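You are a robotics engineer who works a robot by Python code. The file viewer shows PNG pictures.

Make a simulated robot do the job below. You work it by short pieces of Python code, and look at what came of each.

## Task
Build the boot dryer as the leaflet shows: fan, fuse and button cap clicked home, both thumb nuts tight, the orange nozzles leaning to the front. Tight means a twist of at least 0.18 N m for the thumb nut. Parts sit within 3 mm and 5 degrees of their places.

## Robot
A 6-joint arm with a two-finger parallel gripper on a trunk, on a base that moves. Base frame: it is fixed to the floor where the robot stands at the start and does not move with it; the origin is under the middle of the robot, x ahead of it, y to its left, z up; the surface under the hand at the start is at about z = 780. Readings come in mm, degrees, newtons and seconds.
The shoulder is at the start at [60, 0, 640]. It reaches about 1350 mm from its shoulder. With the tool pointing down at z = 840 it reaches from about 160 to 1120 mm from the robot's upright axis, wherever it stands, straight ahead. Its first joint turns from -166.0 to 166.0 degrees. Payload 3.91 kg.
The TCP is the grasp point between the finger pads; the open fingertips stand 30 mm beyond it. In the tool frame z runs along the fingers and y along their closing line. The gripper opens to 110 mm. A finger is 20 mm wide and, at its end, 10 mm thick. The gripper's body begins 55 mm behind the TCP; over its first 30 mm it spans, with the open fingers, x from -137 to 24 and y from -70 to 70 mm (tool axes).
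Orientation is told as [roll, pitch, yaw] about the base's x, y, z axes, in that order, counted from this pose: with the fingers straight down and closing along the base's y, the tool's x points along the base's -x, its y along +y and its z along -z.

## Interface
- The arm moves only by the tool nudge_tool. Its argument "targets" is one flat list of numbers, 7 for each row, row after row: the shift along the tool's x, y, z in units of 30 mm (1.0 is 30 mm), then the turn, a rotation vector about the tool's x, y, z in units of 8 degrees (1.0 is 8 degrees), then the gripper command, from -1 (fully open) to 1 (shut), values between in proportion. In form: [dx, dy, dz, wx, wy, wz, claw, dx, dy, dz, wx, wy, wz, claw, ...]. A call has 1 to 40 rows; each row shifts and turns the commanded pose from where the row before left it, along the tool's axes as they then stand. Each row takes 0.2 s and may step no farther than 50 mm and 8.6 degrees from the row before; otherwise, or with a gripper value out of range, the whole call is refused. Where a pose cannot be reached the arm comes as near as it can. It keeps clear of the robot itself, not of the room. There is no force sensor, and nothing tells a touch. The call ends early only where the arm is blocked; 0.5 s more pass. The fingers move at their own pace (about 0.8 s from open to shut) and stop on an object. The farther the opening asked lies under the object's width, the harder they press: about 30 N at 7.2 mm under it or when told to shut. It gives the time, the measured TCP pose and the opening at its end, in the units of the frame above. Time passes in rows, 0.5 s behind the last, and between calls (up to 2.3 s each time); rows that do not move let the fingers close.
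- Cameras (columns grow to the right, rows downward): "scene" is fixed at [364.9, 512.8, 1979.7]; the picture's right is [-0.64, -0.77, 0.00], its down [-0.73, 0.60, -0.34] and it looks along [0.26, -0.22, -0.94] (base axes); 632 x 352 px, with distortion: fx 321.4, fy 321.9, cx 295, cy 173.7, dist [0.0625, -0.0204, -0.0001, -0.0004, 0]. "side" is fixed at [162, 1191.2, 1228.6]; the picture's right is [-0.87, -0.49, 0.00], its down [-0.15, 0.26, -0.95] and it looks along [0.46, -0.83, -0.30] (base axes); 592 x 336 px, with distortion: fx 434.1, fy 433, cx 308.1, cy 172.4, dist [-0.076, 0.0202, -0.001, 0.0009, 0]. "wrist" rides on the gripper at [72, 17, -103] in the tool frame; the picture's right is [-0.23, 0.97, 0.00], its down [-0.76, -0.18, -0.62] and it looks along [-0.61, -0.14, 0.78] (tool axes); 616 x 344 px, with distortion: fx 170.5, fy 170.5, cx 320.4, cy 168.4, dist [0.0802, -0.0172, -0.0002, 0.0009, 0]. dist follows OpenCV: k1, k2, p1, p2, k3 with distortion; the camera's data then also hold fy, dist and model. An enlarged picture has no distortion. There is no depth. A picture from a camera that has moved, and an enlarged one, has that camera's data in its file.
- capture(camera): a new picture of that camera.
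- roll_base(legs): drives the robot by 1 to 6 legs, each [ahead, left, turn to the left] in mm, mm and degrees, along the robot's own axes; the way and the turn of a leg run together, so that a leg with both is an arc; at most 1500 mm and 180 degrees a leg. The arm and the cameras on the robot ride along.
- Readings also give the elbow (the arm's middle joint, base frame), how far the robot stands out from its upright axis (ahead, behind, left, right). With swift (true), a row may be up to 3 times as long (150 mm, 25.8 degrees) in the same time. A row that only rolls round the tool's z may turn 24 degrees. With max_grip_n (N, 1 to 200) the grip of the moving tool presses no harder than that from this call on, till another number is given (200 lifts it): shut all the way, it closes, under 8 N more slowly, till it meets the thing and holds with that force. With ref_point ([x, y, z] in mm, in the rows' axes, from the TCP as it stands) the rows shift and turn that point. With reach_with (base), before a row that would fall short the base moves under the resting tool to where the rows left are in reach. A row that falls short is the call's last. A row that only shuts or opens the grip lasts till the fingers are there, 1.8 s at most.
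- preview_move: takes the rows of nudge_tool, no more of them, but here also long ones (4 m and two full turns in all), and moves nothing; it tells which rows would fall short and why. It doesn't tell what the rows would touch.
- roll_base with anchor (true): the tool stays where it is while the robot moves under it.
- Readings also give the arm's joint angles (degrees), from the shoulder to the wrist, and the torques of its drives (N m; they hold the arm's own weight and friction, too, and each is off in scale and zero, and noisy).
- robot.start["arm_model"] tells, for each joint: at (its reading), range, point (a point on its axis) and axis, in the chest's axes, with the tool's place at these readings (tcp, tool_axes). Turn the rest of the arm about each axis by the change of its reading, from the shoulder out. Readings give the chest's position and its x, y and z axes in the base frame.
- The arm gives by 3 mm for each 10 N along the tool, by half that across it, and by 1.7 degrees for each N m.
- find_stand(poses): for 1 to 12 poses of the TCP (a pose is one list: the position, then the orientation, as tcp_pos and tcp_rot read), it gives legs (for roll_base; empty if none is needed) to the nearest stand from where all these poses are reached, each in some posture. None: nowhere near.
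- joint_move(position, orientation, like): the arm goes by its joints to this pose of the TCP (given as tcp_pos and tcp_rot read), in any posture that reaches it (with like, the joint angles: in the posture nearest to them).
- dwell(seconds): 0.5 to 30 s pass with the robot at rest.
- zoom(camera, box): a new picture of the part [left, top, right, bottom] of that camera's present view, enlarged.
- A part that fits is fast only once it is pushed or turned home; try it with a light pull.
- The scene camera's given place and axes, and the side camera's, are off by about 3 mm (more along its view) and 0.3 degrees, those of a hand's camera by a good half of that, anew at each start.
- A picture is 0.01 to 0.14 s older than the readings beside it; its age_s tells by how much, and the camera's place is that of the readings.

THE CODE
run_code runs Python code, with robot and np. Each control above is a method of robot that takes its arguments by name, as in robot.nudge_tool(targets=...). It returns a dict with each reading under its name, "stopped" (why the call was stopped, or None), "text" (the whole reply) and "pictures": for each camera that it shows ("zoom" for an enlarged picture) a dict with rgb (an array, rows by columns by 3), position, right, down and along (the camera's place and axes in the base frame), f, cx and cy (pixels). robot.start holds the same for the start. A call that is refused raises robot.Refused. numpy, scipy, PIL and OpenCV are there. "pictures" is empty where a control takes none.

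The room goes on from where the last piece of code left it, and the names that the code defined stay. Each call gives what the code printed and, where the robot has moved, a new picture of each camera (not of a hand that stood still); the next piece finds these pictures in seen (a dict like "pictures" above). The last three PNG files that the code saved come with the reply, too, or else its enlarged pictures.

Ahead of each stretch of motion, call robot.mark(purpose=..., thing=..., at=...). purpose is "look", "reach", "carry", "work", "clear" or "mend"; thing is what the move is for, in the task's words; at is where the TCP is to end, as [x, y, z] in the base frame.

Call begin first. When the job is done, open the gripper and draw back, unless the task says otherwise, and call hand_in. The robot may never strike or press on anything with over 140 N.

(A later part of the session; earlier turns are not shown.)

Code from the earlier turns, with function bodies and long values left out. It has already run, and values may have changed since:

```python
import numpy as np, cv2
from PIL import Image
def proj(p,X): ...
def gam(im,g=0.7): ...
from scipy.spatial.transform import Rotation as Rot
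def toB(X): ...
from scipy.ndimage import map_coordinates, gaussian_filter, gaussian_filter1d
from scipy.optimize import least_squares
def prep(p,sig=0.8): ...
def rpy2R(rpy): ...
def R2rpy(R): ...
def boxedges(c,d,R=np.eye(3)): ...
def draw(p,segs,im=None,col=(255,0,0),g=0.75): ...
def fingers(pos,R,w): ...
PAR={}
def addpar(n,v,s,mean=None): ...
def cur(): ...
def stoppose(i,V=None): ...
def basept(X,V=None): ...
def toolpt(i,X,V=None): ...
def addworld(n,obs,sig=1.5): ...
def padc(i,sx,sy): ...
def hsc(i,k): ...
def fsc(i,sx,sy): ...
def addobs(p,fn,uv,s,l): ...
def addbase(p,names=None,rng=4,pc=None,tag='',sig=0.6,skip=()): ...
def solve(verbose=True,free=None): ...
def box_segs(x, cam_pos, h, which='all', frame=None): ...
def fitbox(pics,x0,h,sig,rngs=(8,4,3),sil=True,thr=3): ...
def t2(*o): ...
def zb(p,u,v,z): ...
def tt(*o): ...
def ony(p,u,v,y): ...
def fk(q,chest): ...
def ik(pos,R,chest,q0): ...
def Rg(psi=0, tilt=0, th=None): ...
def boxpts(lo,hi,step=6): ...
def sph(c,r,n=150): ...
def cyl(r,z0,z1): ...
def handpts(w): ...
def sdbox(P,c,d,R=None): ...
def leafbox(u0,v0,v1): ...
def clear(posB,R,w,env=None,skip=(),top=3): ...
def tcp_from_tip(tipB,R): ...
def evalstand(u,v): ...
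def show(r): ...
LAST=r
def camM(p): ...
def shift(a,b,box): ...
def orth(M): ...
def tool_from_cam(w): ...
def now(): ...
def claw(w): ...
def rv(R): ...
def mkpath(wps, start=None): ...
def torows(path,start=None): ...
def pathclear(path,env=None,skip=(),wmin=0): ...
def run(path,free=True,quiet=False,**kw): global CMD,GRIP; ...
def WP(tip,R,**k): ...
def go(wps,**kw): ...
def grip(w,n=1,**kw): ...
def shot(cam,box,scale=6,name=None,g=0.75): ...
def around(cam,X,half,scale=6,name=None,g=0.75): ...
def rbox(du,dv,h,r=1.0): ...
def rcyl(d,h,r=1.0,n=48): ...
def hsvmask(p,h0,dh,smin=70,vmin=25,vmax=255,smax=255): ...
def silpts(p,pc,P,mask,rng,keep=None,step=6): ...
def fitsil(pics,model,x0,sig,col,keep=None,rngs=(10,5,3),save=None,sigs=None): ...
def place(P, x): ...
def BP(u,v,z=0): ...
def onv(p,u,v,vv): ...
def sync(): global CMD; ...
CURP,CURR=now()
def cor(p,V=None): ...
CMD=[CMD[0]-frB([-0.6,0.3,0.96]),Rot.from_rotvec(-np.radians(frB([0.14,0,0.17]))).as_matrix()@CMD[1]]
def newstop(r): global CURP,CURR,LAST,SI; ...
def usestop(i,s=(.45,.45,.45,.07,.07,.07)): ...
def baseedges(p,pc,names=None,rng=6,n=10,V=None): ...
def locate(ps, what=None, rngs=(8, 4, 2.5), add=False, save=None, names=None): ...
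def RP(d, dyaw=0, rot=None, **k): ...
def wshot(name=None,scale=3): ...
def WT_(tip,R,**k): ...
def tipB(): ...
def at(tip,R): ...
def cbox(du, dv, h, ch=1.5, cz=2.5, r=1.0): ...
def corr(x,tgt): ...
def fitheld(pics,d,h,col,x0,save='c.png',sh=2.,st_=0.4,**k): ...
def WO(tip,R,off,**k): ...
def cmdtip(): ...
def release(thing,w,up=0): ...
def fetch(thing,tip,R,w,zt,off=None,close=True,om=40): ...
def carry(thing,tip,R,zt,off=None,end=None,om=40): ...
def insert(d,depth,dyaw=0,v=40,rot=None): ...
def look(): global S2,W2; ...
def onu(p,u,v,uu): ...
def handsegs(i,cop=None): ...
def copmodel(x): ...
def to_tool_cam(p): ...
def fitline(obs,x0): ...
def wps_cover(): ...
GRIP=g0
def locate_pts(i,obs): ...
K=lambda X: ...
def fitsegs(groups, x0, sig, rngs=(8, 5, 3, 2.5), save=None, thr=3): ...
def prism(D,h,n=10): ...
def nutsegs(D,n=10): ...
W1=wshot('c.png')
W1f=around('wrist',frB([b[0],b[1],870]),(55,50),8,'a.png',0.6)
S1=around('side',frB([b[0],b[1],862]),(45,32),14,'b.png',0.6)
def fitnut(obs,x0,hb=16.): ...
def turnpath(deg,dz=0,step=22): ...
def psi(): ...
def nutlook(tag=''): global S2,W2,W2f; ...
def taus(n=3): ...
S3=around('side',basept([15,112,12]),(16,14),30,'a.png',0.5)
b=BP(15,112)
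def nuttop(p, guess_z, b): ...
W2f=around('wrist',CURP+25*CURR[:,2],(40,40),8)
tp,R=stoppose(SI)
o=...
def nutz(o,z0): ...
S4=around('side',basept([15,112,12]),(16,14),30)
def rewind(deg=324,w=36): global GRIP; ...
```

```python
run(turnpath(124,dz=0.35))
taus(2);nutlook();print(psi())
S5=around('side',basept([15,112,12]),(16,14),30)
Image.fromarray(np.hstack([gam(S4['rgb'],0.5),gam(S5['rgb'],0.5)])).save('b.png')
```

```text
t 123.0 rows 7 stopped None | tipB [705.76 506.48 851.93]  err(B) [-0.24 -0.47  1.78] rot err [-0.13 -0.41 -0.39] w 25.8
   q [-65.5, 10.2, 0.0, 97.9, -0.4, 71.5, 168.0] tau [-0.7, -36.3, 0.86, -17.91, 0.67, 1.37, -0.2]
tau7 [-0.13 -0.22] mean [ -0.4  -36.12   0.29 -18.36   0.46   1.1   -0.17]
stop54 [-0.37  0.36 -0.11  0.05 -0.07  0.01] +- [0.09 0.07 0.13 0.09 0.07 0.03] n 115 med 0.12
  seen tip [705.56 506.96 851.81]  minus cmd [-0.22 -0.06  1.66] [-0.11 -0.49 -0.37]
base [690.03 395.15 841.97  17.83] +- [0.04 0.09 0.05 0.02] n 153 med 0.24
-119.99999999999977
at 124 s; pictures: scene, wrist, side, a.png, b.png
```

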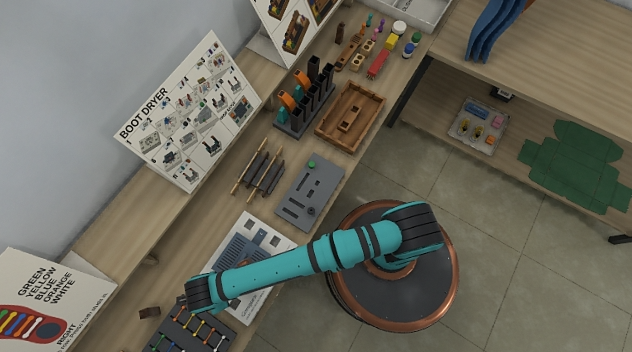

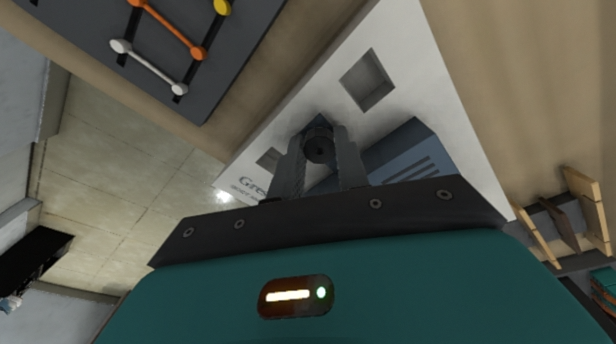

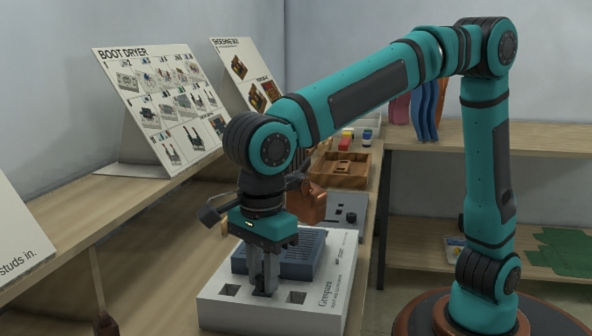

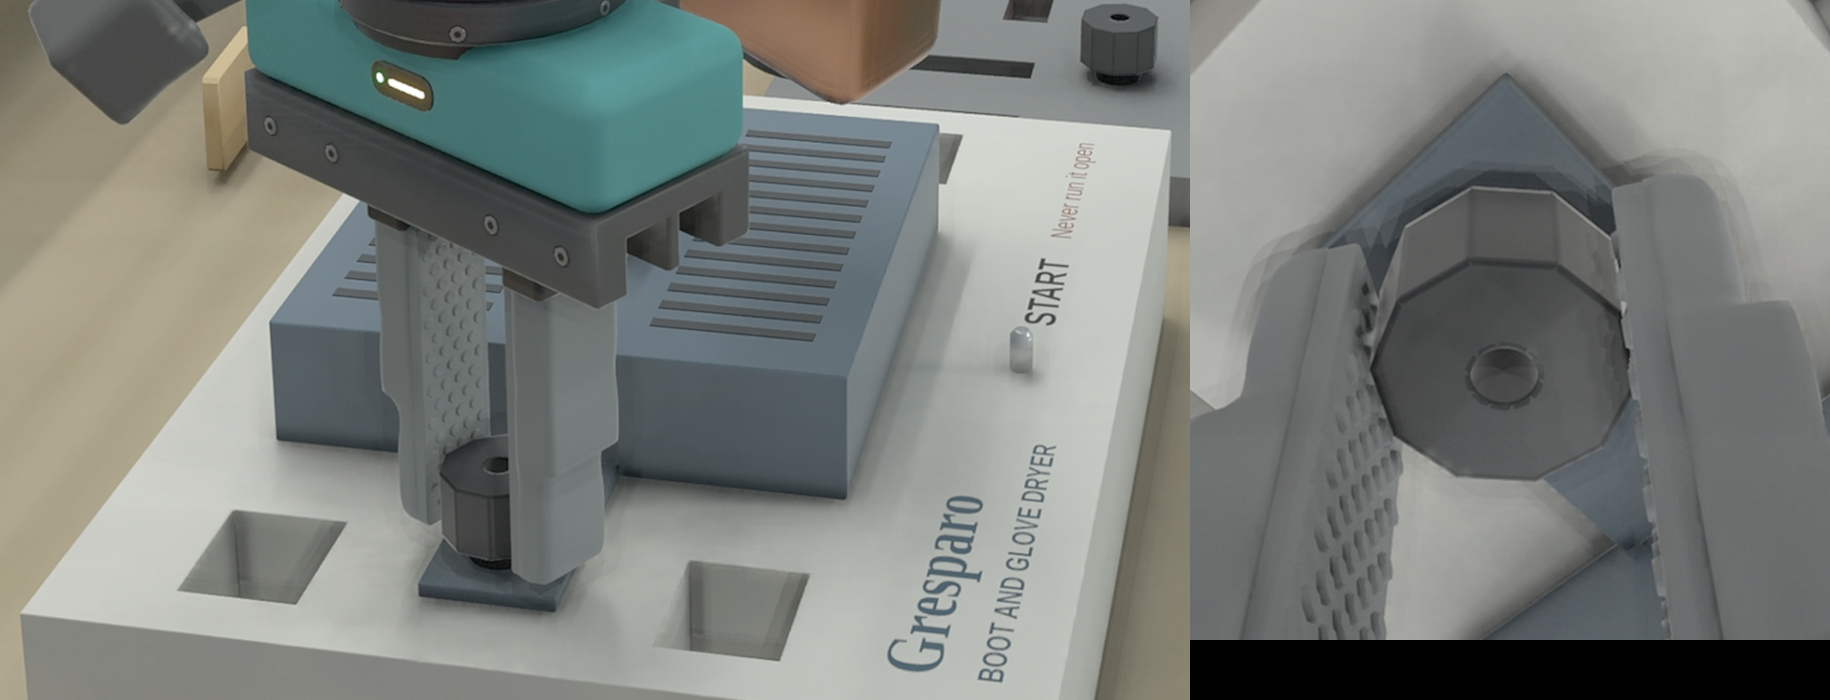

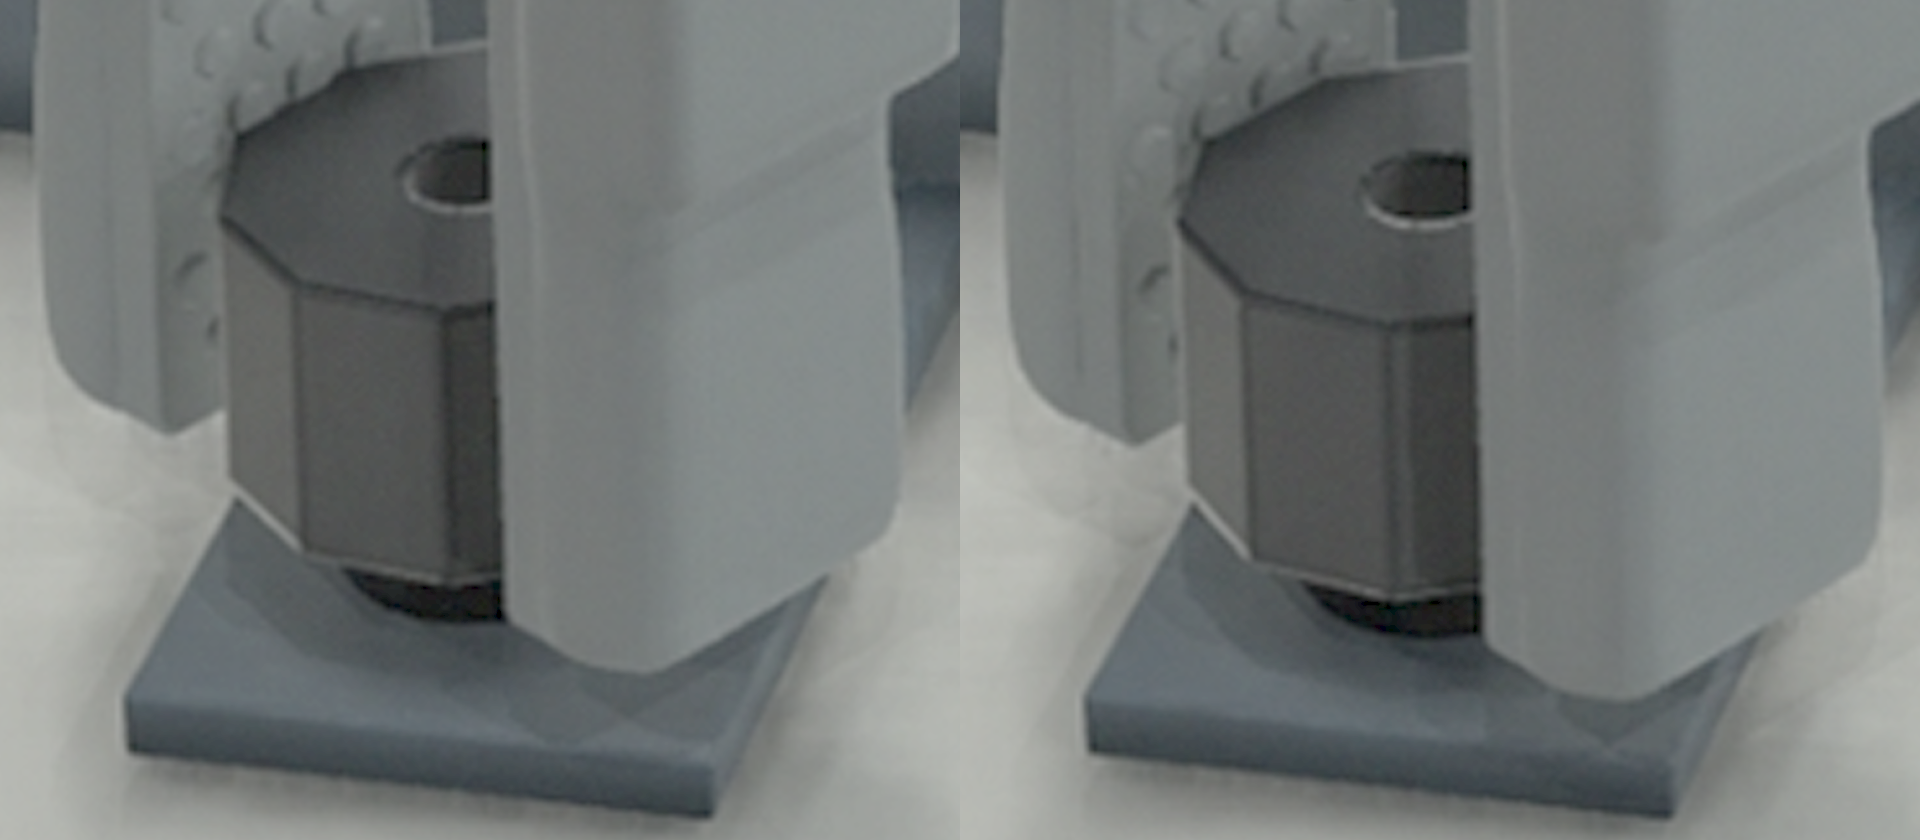

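```python
rewind(324)
def tighten(steps,thr=0.12,base=-0.15):
    tot=0
    for s in steps:
        run(turnpath(s,dz=s/360*0.8),quiet=True);tot+=s
        t7=np.mean([robot.dwell(seconds=0.5)['joint torques'][6] for i in range(2)])
        print('turned',tot,'twist %.2f'%(t7-base),'w',LAST['width'])
        if t7-base>thr: break
    return tot
tot=tighten([110,72,72,66])
nutlook();print(psi())
```

```text
t 129.1 rows 19 stopped None | tipB [706.27 506.67 850.24]  err(B) [ 0.55 -0.33  0.09] rot err [-0.04  0.11 -0.04] w 26.0
   q [-65.4, 10.3, 0.0, 97.8, 0.0, 71.8, -156.6] tau [-0.4, -37.66, 0.55, -19.74, 0.39, 1.02, -0.22]
t 130.8 rows 6 stopped None | tipB [706.77 506.44 850.09]  err(B) [ 1.04 -0.63  0.19] rot err [0.09 0.1  0.51] w 26.0
turned 110 twist 0.04 w 26.0
t 133.5 rows 5 stopped None | tipB [705.37 506.07 850.2 ]  err(B) [-0.27 -0.95  0.45] rot err [ 0.    0.27 -0.23] w 26.0
turned 182 twist -0.20 w 26.0
t 136.2 rows 5 stopped None | tipB [706.31 507.17 850.49]  err(B) [ 0.43 -0.    0.9 ] rot err [ 0.29 -0.19 -0.16] w 25.9
turned 254 twist 0.05 w 25.9
t 138.7 rows 4 stopped None | tipB [705.24 506.57 850.23]  err(B) [-0.69 -0.42  0.79] rot err [-0.06 -0.28 -0.06] w 26.0
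turned 320 twist -0.12 w 26.0
stop59 [ 0.04 -0.19  0.76  0.02  0.01  0.12] +- [0.09 0.07 0.11 0.09 0.06 0.03] n 101 med 0.11
  seen tip [705.22 506.39 850.98]  minus cmd [-0.56 -0.63  1.54] [-0.03 -0.27  0.05]
base [690.12 395.19 841.97  17.77] +- [0.04 0.09 0.05 0.02] n 150 med 0.22
-115.99999999999977
at 140 s; pictures: scene, wrist, side, a.png
```

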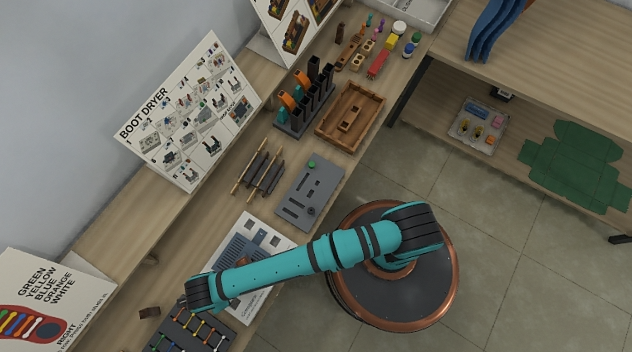

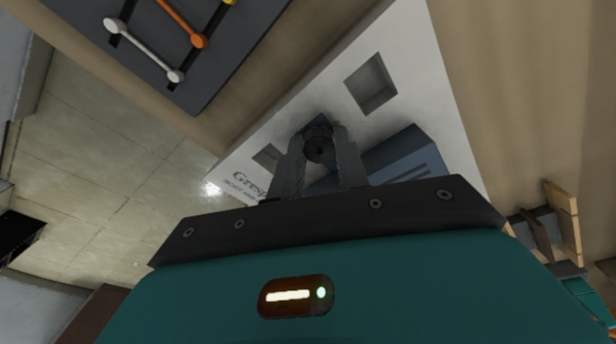

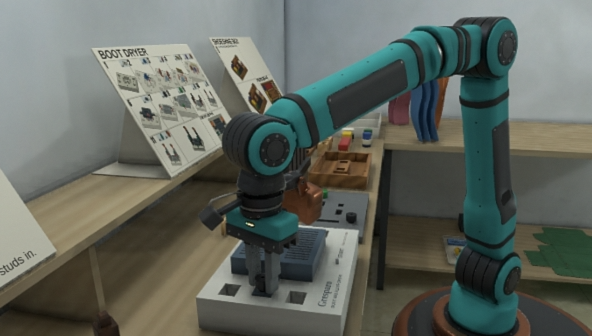

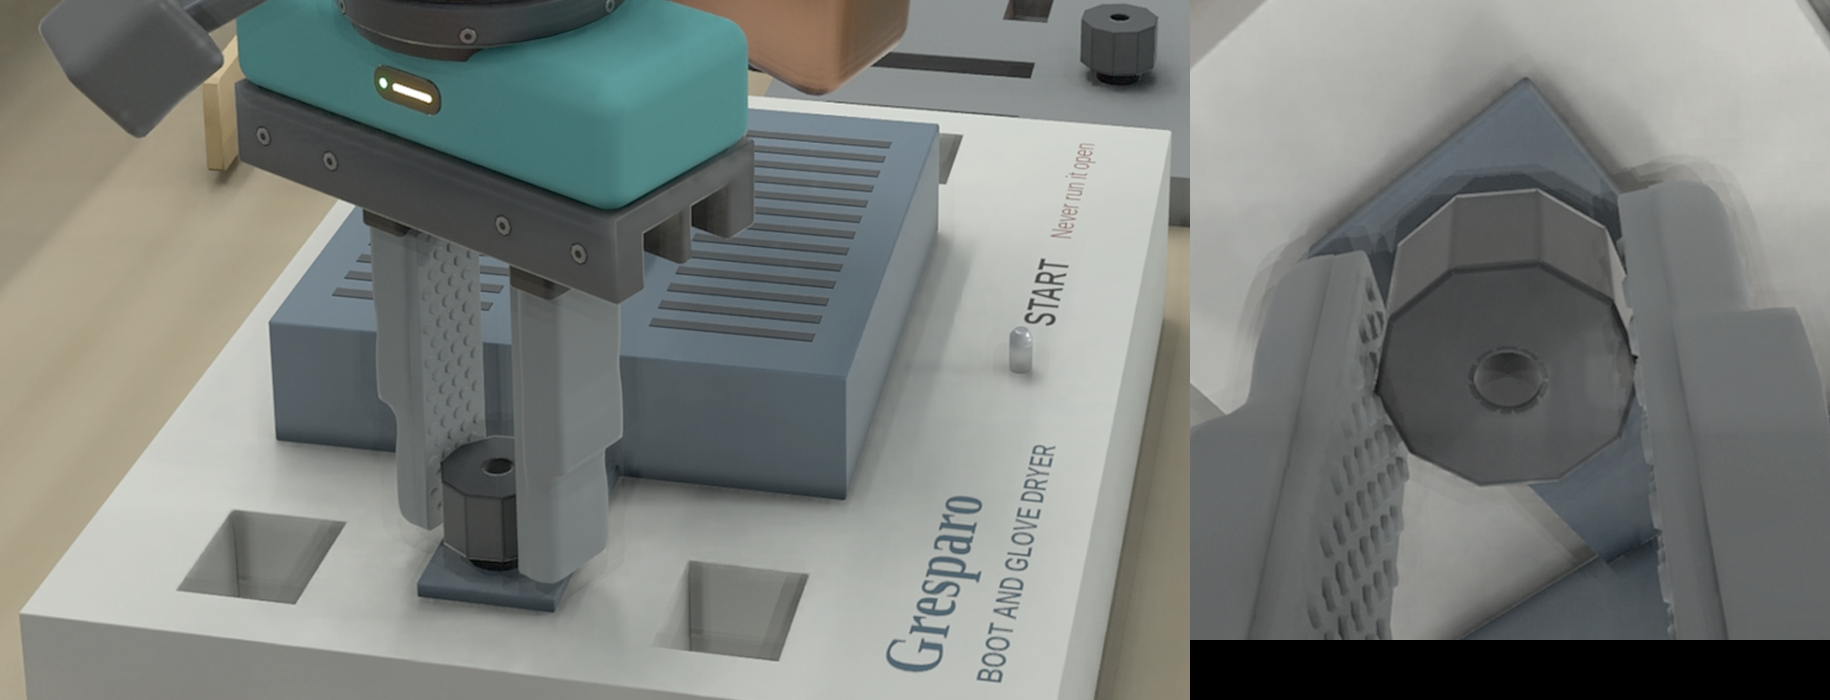

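```python
S6=around('side',basept([15,112,12]),(16,14),30)
Image.fromarray(np.hstack([gam(S5['rgb'],0.5),gam(S6['rgb'],0.5)])).save('b.png')
for p,q in((S3,S4),(S4,S5),(S5,S6)): print(shift(p,q,(380,100,485,250)))
```

```text
[ 0.5 14.7]
[ 0.1 15.3]
[-3.7  5.5]
at 140 s; pictures: b.png
```

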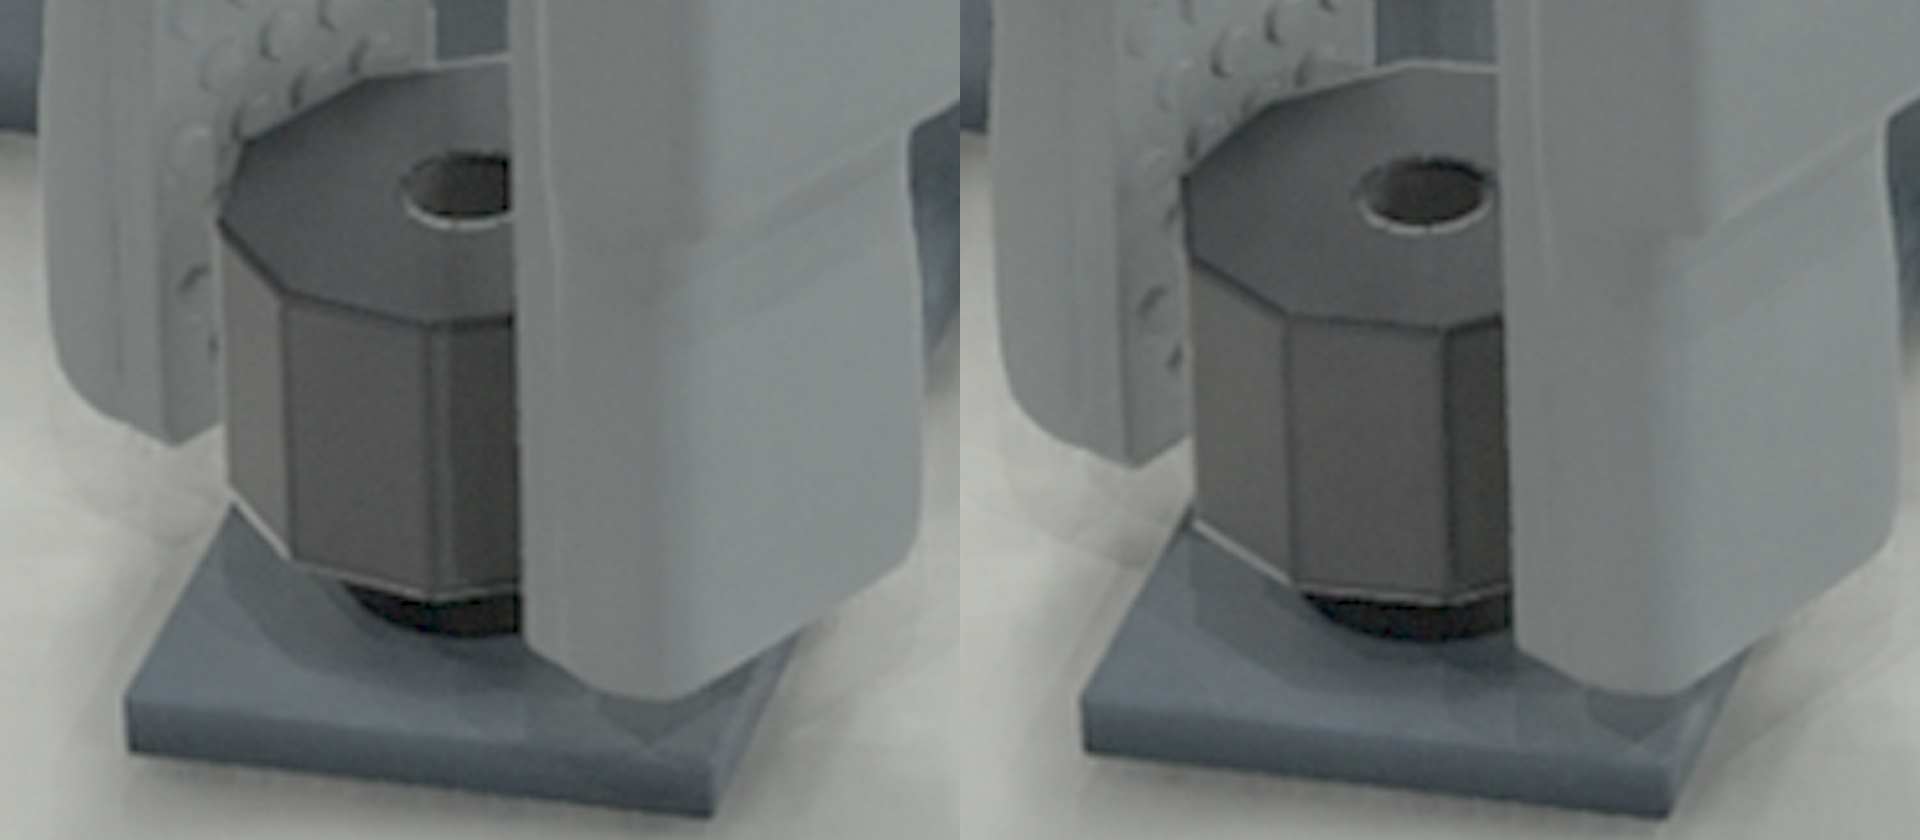

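```python
PAR['base'][0]=np.array([690.12,395.19,842.0,17.78])
def t7(n=3):
    v=[robot.dwell(seconds=0.5)['joint torques'][6] for i in range(n)];return np.mean(v),v
r=run([(CMD[0],CMD[1],0)]*2,max_grip_n=200)
print('rest',t7(3))
def slowturn(deg,n):
    ax=CMD[1][:,2];return [(CMD[0],Rot.from_rotvec(ax*np.radians(deg*(k+1)/n)).as_matrix()@CMD[1],GRIP) for k in range(n)]
Wa=around('wrist',CURP+25*CURR[:,2],(40,40),8)
r=run(slowturn(3,3));print(t7(3))
nutlook()
```

```text
t 140.2 rows 2 stopped None | tipB [706.19 507.02 850.33]  err(B) [0.34 0.03 0.89] rot err [-0.06 -0.13 -0.12] w 25.4
   q [-65.4, 10.2, 0.0, 98.0, -0.1, 71.6, 163.6] tau [0.94, -36.43, 0.77, -21.59, 0.55, 0.24, -0.38]
rest (np.float64(-0.32666666666666666), [-0.35, -0.38, -0.25])
t 142.6 rows 3 stopped None | tipB [705.74 507.09 850.48]  err(B) [0.06 0.13 1.04] rot err [-0.11  0.21  0.27] w 25.2
   q [-65.4, 10.3, 0.0, 97.8, 0.0, 71.9, 166.1] tau [0.36, -35.74, 0.78, -21.3, 0.16, 0.05, -0.13]
(np.float64(-0.09999999999999999), [-0.03, -0.23, -0.04])
stop61 [-0.11 -0.64  0.56  0.07 -0.04 -0.24] +- [0.08 0.07 0.12 0.09 0.06 0.03] n 121 med 0.12
  seen tip [705.47 506.54 851.04]  minus cmd [-0.32 -0.48  1.6 ] [-0.05  0.15  0.03]
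base [690.14 395.18 841.97  17.78] +- [0.04 0.09 0.05 0.02] n 153 med 0.23
at 144 s; pictures: scene, wrist, side, a.png
```

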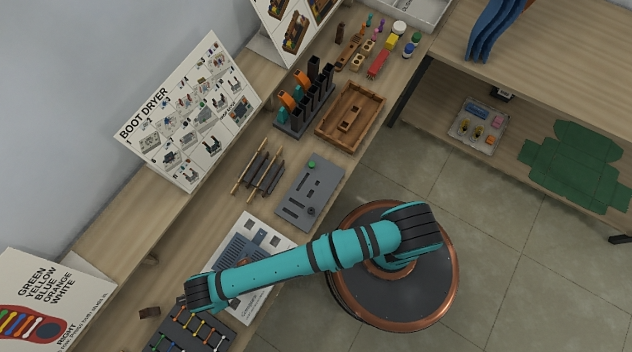

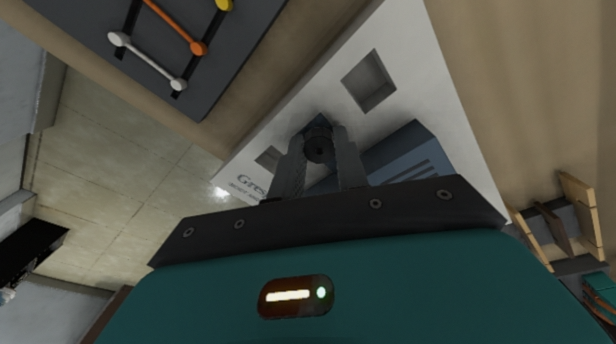

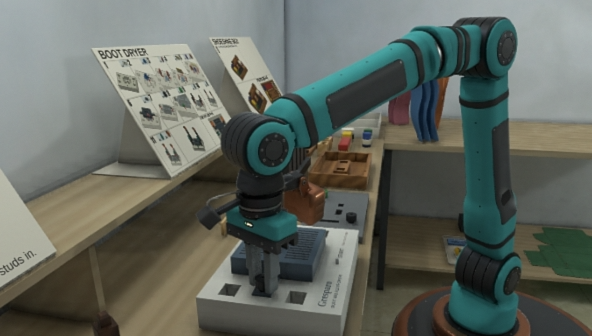

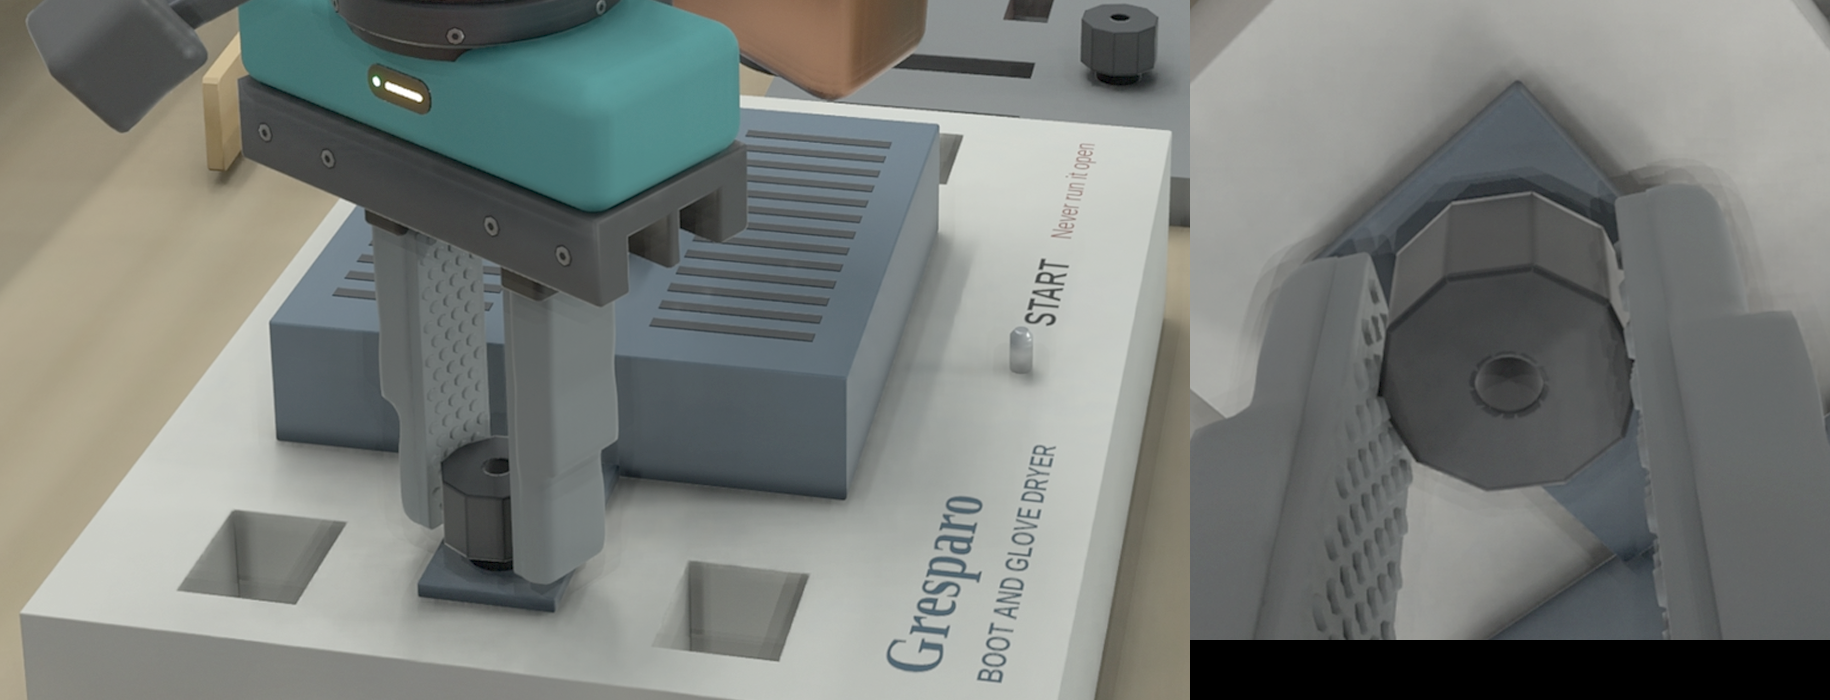

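```python
Sa=around('side',basept([15,112,12]),(16,14),30)
r=run(slowturn(4,4));print(t7(4))
nutlook()
Sb=around('side',basept([15,112,12]),(16,14),30)
Image.fromarray(np.hstack([gam(S6['rgb'],0.5),gam(Sb['rgb'],0.5)])).save('b.png')
print(shift(S6,Sa,(290,280,480,400)),shift(S6,Sb,(290,280,480,400)))
```

```text
t 145.2 rows 4 stopped None | tipB [706.15 507.62 850.47]  err(B) [0.41 0.56 1.03] rot err [0.09 0.1  0.28] w 24.6
   q [-65.4, 10.2, 0.0, 97.9, 0.0, 71.6, 170.1] tau [0.77, -37.31, 0.36, -21.8, 0.3, 0.02, -0.27]
(np.float64(-0.24), [-0.17, -0.09, -0.39, -0.31])
stop62 [-0.38 -1.49  0.73  0.06 -0.02 -0.27] +- [0.09 0.07 0.14 0.09 0.07 0.03] n 111 med 0.12
  seen tip [705.34 506.35 851.2 ]  minus cmd [-0.44 -0.67  1.76] [0.14 0.06 0.01]
base [690.14 395.19 841.97  17.78] +- [0.04 0.09 0.05 0.02] n 153 med 0.23
[4.1 0.8] [4.7 1.3]
at 147 s; pictures: scene, wrist, side, a.png, b.png
```

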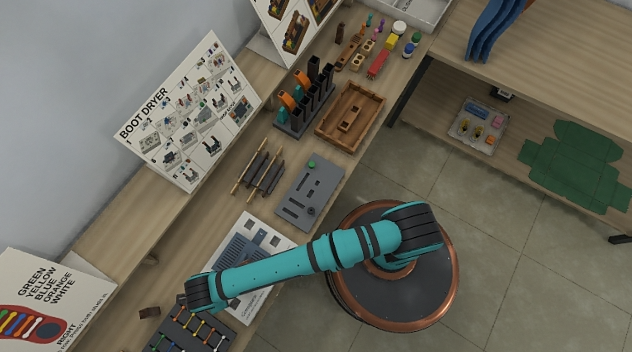

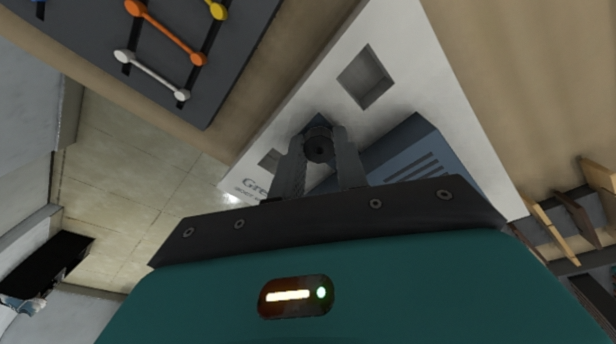

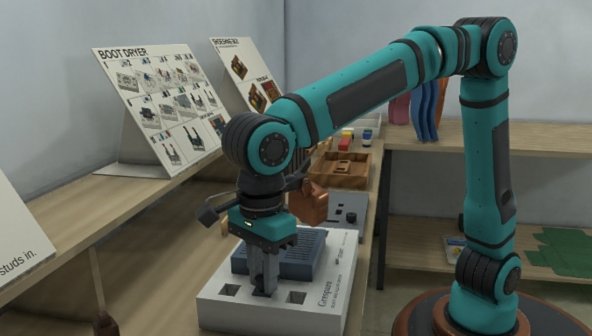

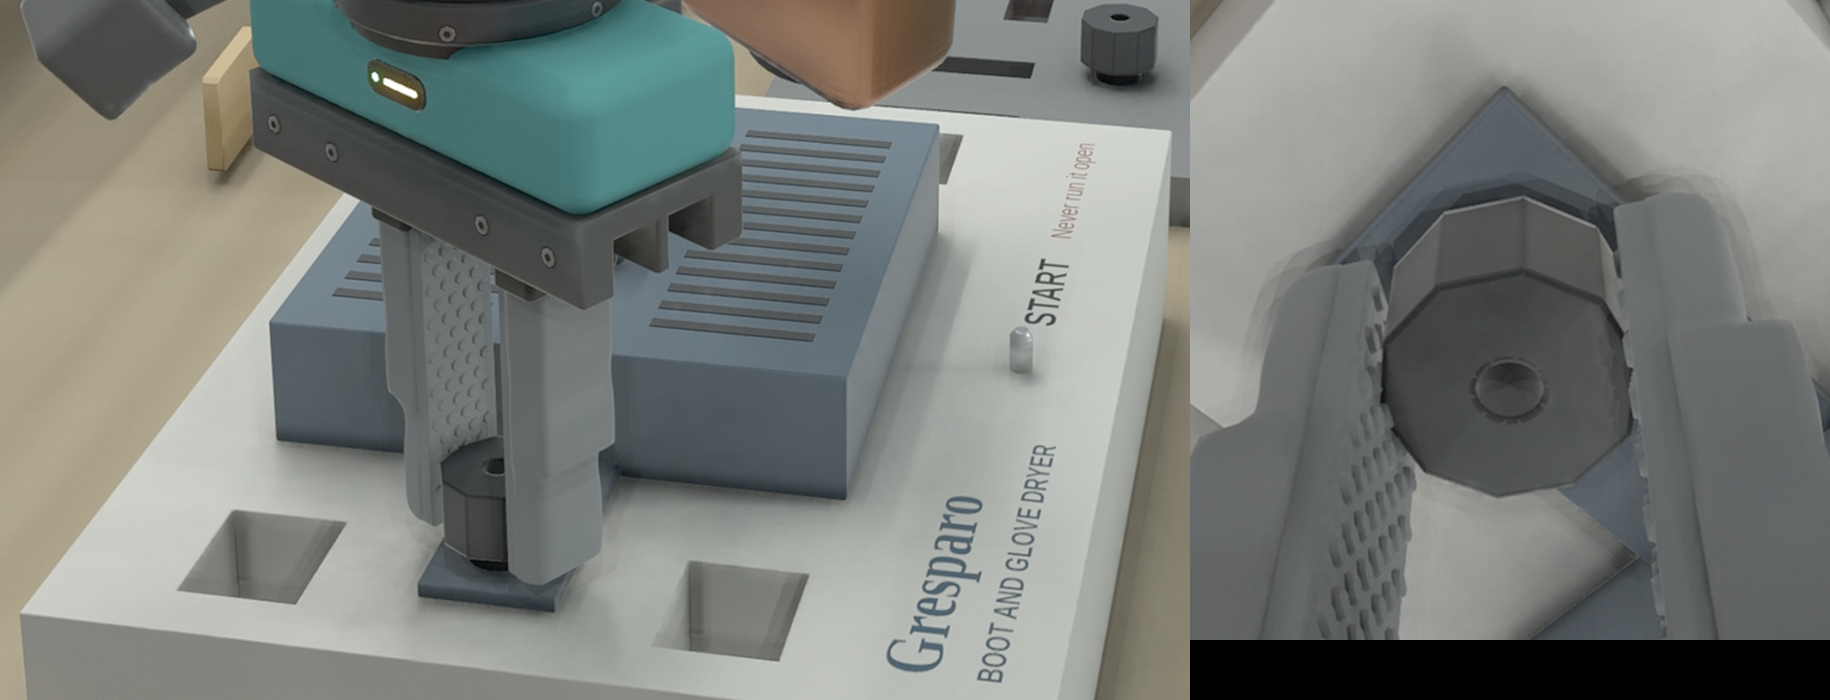

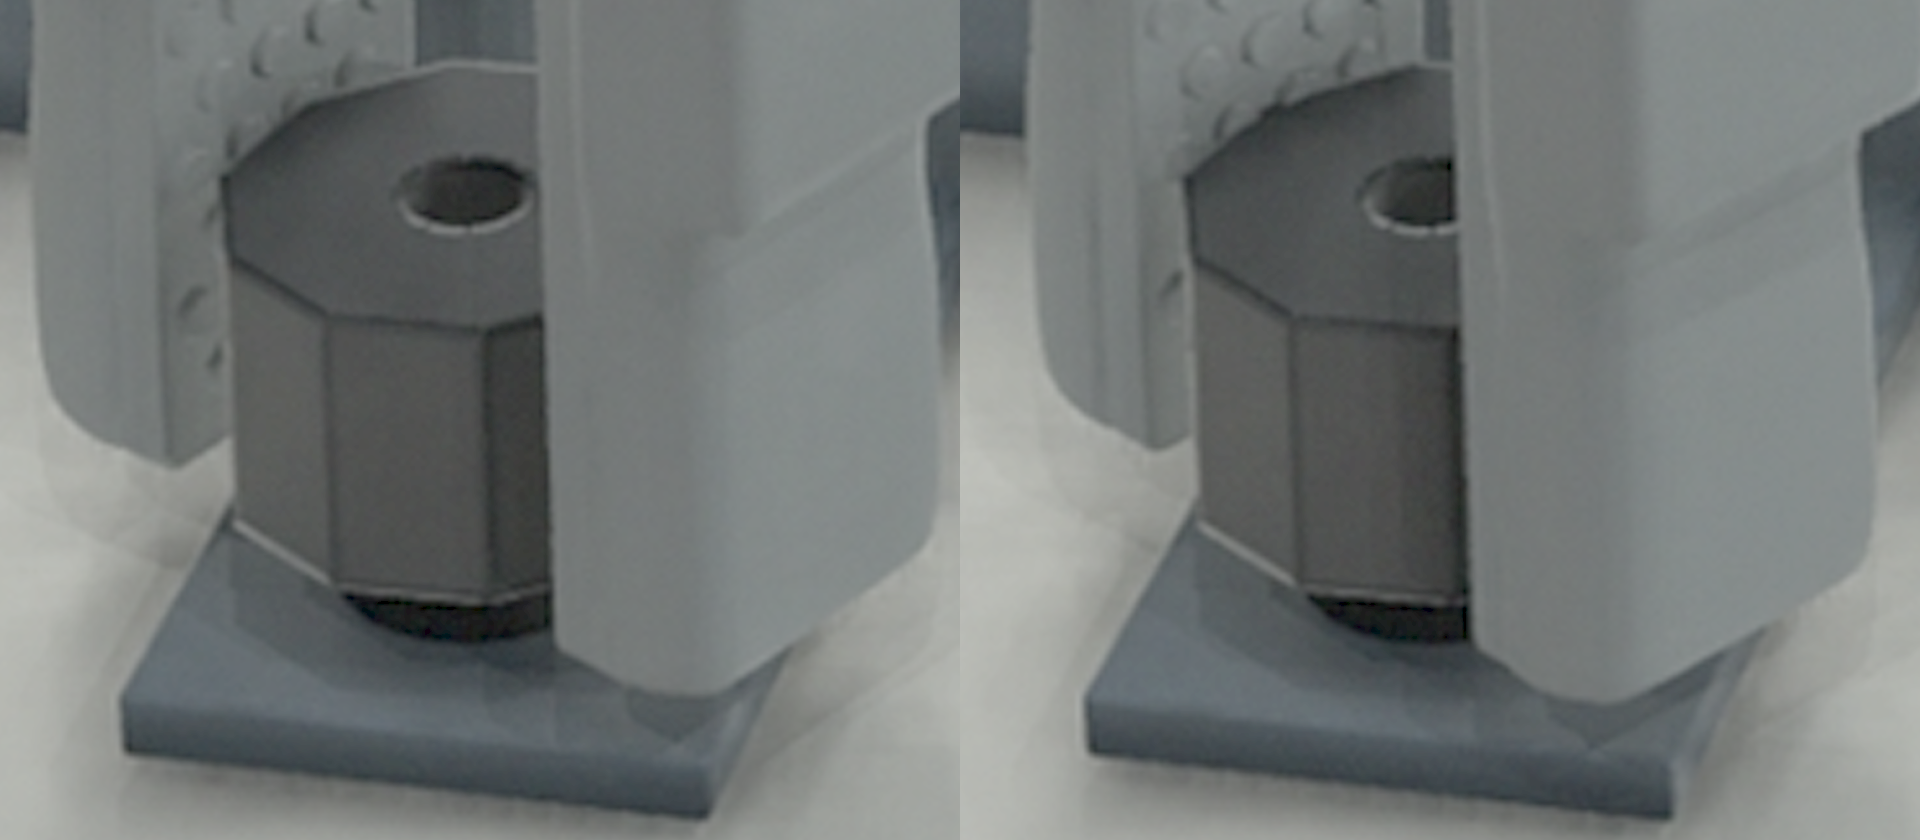

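```python
rewind(52)
print('rest',t7(3))
Wa=around('wrist',CURP+25*CURR[:,2],(40,40),8)
r=run(slowturn(12,3));print(t7(4))
nutlook()
Sb2=around('side',basept([15,112,12]),(16,14),30)
Image.fromarray(np.hstack([gam(Wa['rgb'],0.55),gam(W2f['rgb'],0.55)])).save('b.png')
```

```text
t 149.9 rows 8 stopped None | tipB [705.36 507.34 851.32]  err(B) [-0.5   0.32  1.88] rot err [-0.   -0.15 -0.16] w 25.3
   q [-65.5, 10.2, 0.0, 97.9, -0.2, 71.6, 118.7] tau [-1.25, -35.51, 0.61, -18.54, 0.86, 0.65, -0.38]
rest (np.float64(-0.21666666666666667), [-0.06, -0.2, -0.39])
t 152.5 rows 3 stopped None | tipB [705.11 507.04 850.88]  err(B) [-0.77 -0.03  1.44] rot err [ 0.1  -0.19  0.58] w 24.2
   q [-65.5, 10.2, 0.0, 98.0, -0.2, 71.5, 129.9] tau [-1.02, -38.75, 0.67, -19.25, 0.49, 1.0, 0.06]
(np.float64(0.07250000000000001), [0.17, 0.11, 0.07, -0.06])
stop64 [ 0.66 -0.01  0.52 -0.   -0.1  -0.4 ] +- [0.11 0.06 0.1  0.09 0.07 0.04] n 103 med 0.15
  seen tip [705.78 506.81 851.4 ]  minus cmd [-0.   -0.21  1.96] [ 0.06 -0.28  0.18]
base [689.96 395.19 841.97  17.85] +- [0.04 0.09 0.05 0.02] n 147 med 0.22
at 154 s; pictures: scene, wrist, side, a.png, b.png
```

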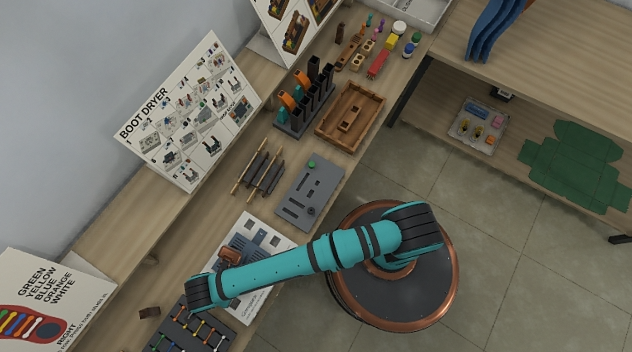

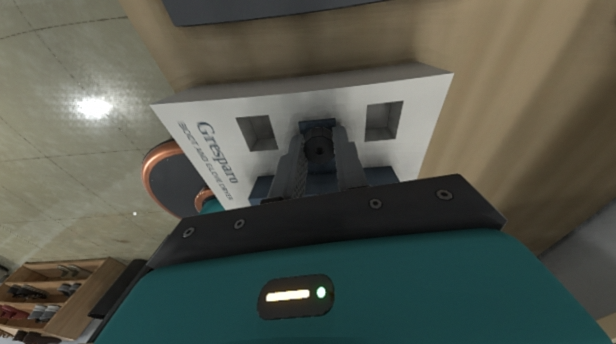

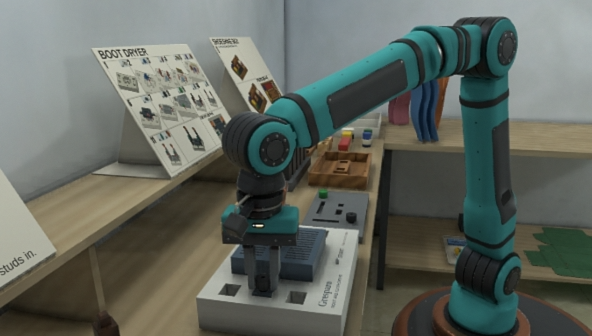

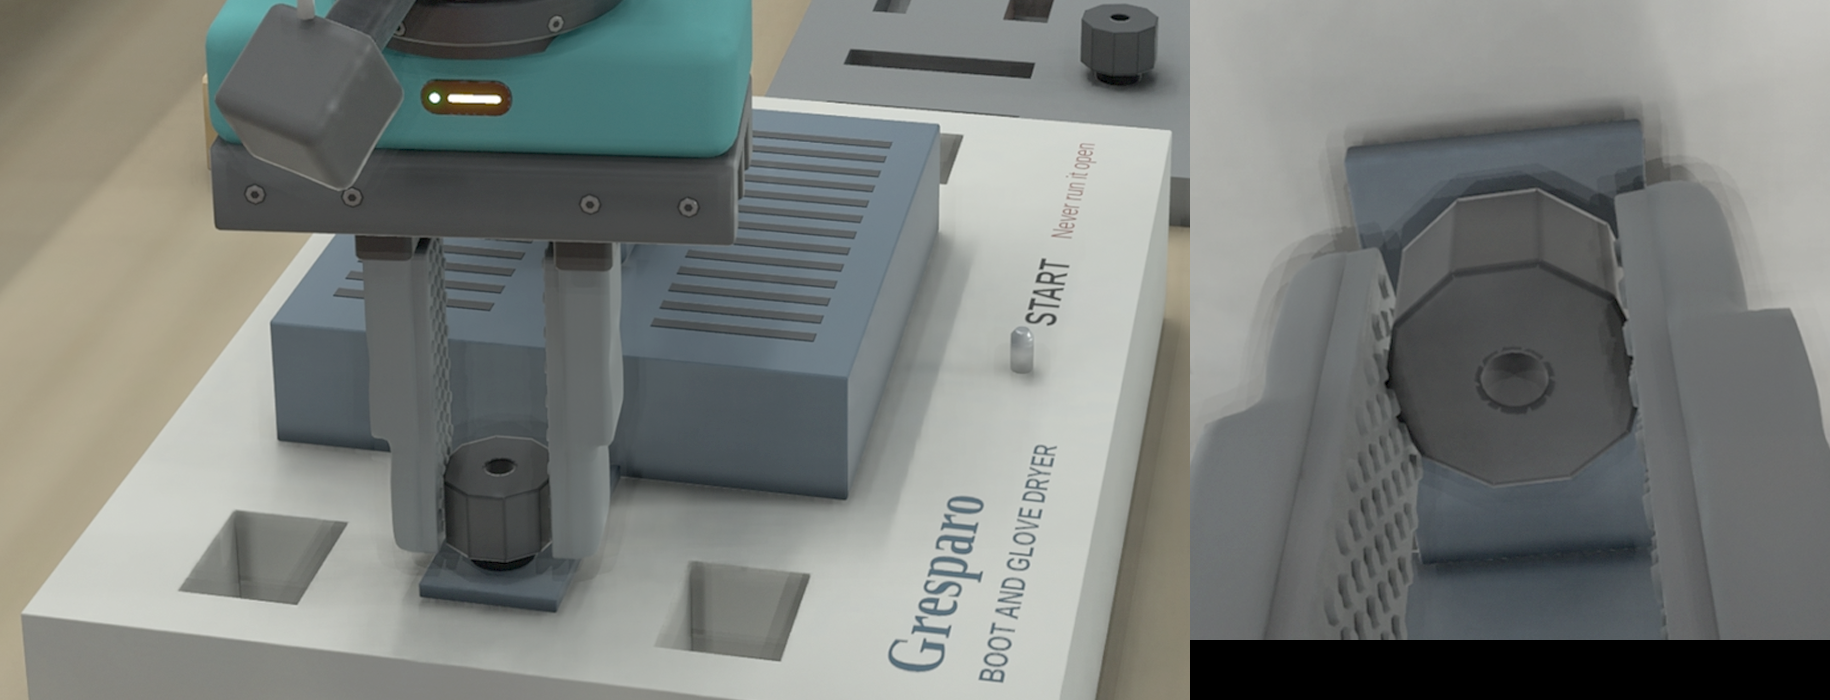

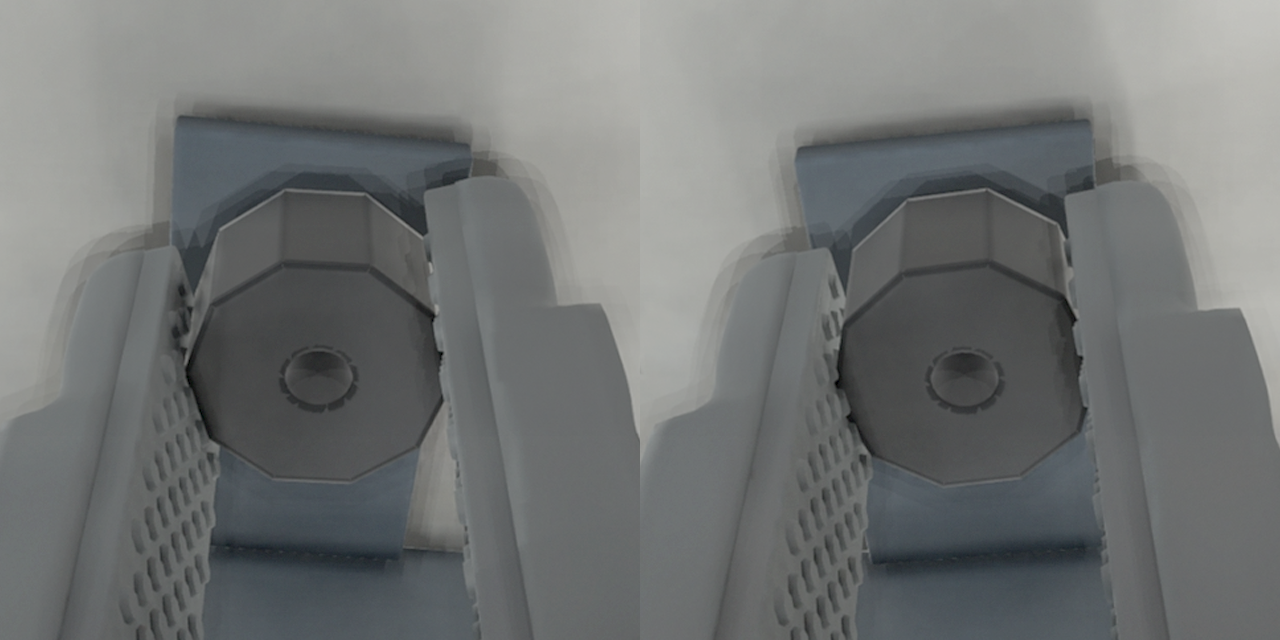

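```python
Wa=W2f
r=run(slowturn(16,3));print(t7(3))
nutlook()
Image.fromarray(np.hstack([gam(Wa['rgb'],0.55),gam(W2f['rgb'],0.55)])).save('b.png')
Sb3=around('side',basept([15,112,12]),(16,14),30)
Image.fromarray(np.hstack([gam(Sb2['rgb'],0.5),gam(Sb3['rgb'],0.5)])).save('c.png')
```

```text
t 155.6 rows 3 stopped None | tipB [705.51 506.51 851.71]  err(B) [-0.37 -0.57  2.27] rot err [ 0.11 -0.17  1.15] w 24.2
   q [-65.4, 10.1, 0.0, 98.0, -0.1, 71.4, 145.2] tau [-1.15, -36.38, -0.03, -19.87, 0.71, 1.13, 0.48]
(np.float64(-0.11000000000000003), [-0.17, -0.26, 0.1])
stop65 [ 0.12 -0.13 -0.32  0.05 -0.14 -0.55] +- [0.1  0.07 0.1  0.09 0.07 0.04] n 104 med 0.23
  seen tip [705.66 506.35 851.39]  minus cmd [-0.13 -0.67  1.95] [ 0.12 -0.32  0.6 ]
base [689.95 395.18 841.97  17.85] +- [0.04 0.1  0.05 0.02] n 147 med 0.22
at 157 s; pictures: scene, wrist, side, a.png, b.png, c.png
```

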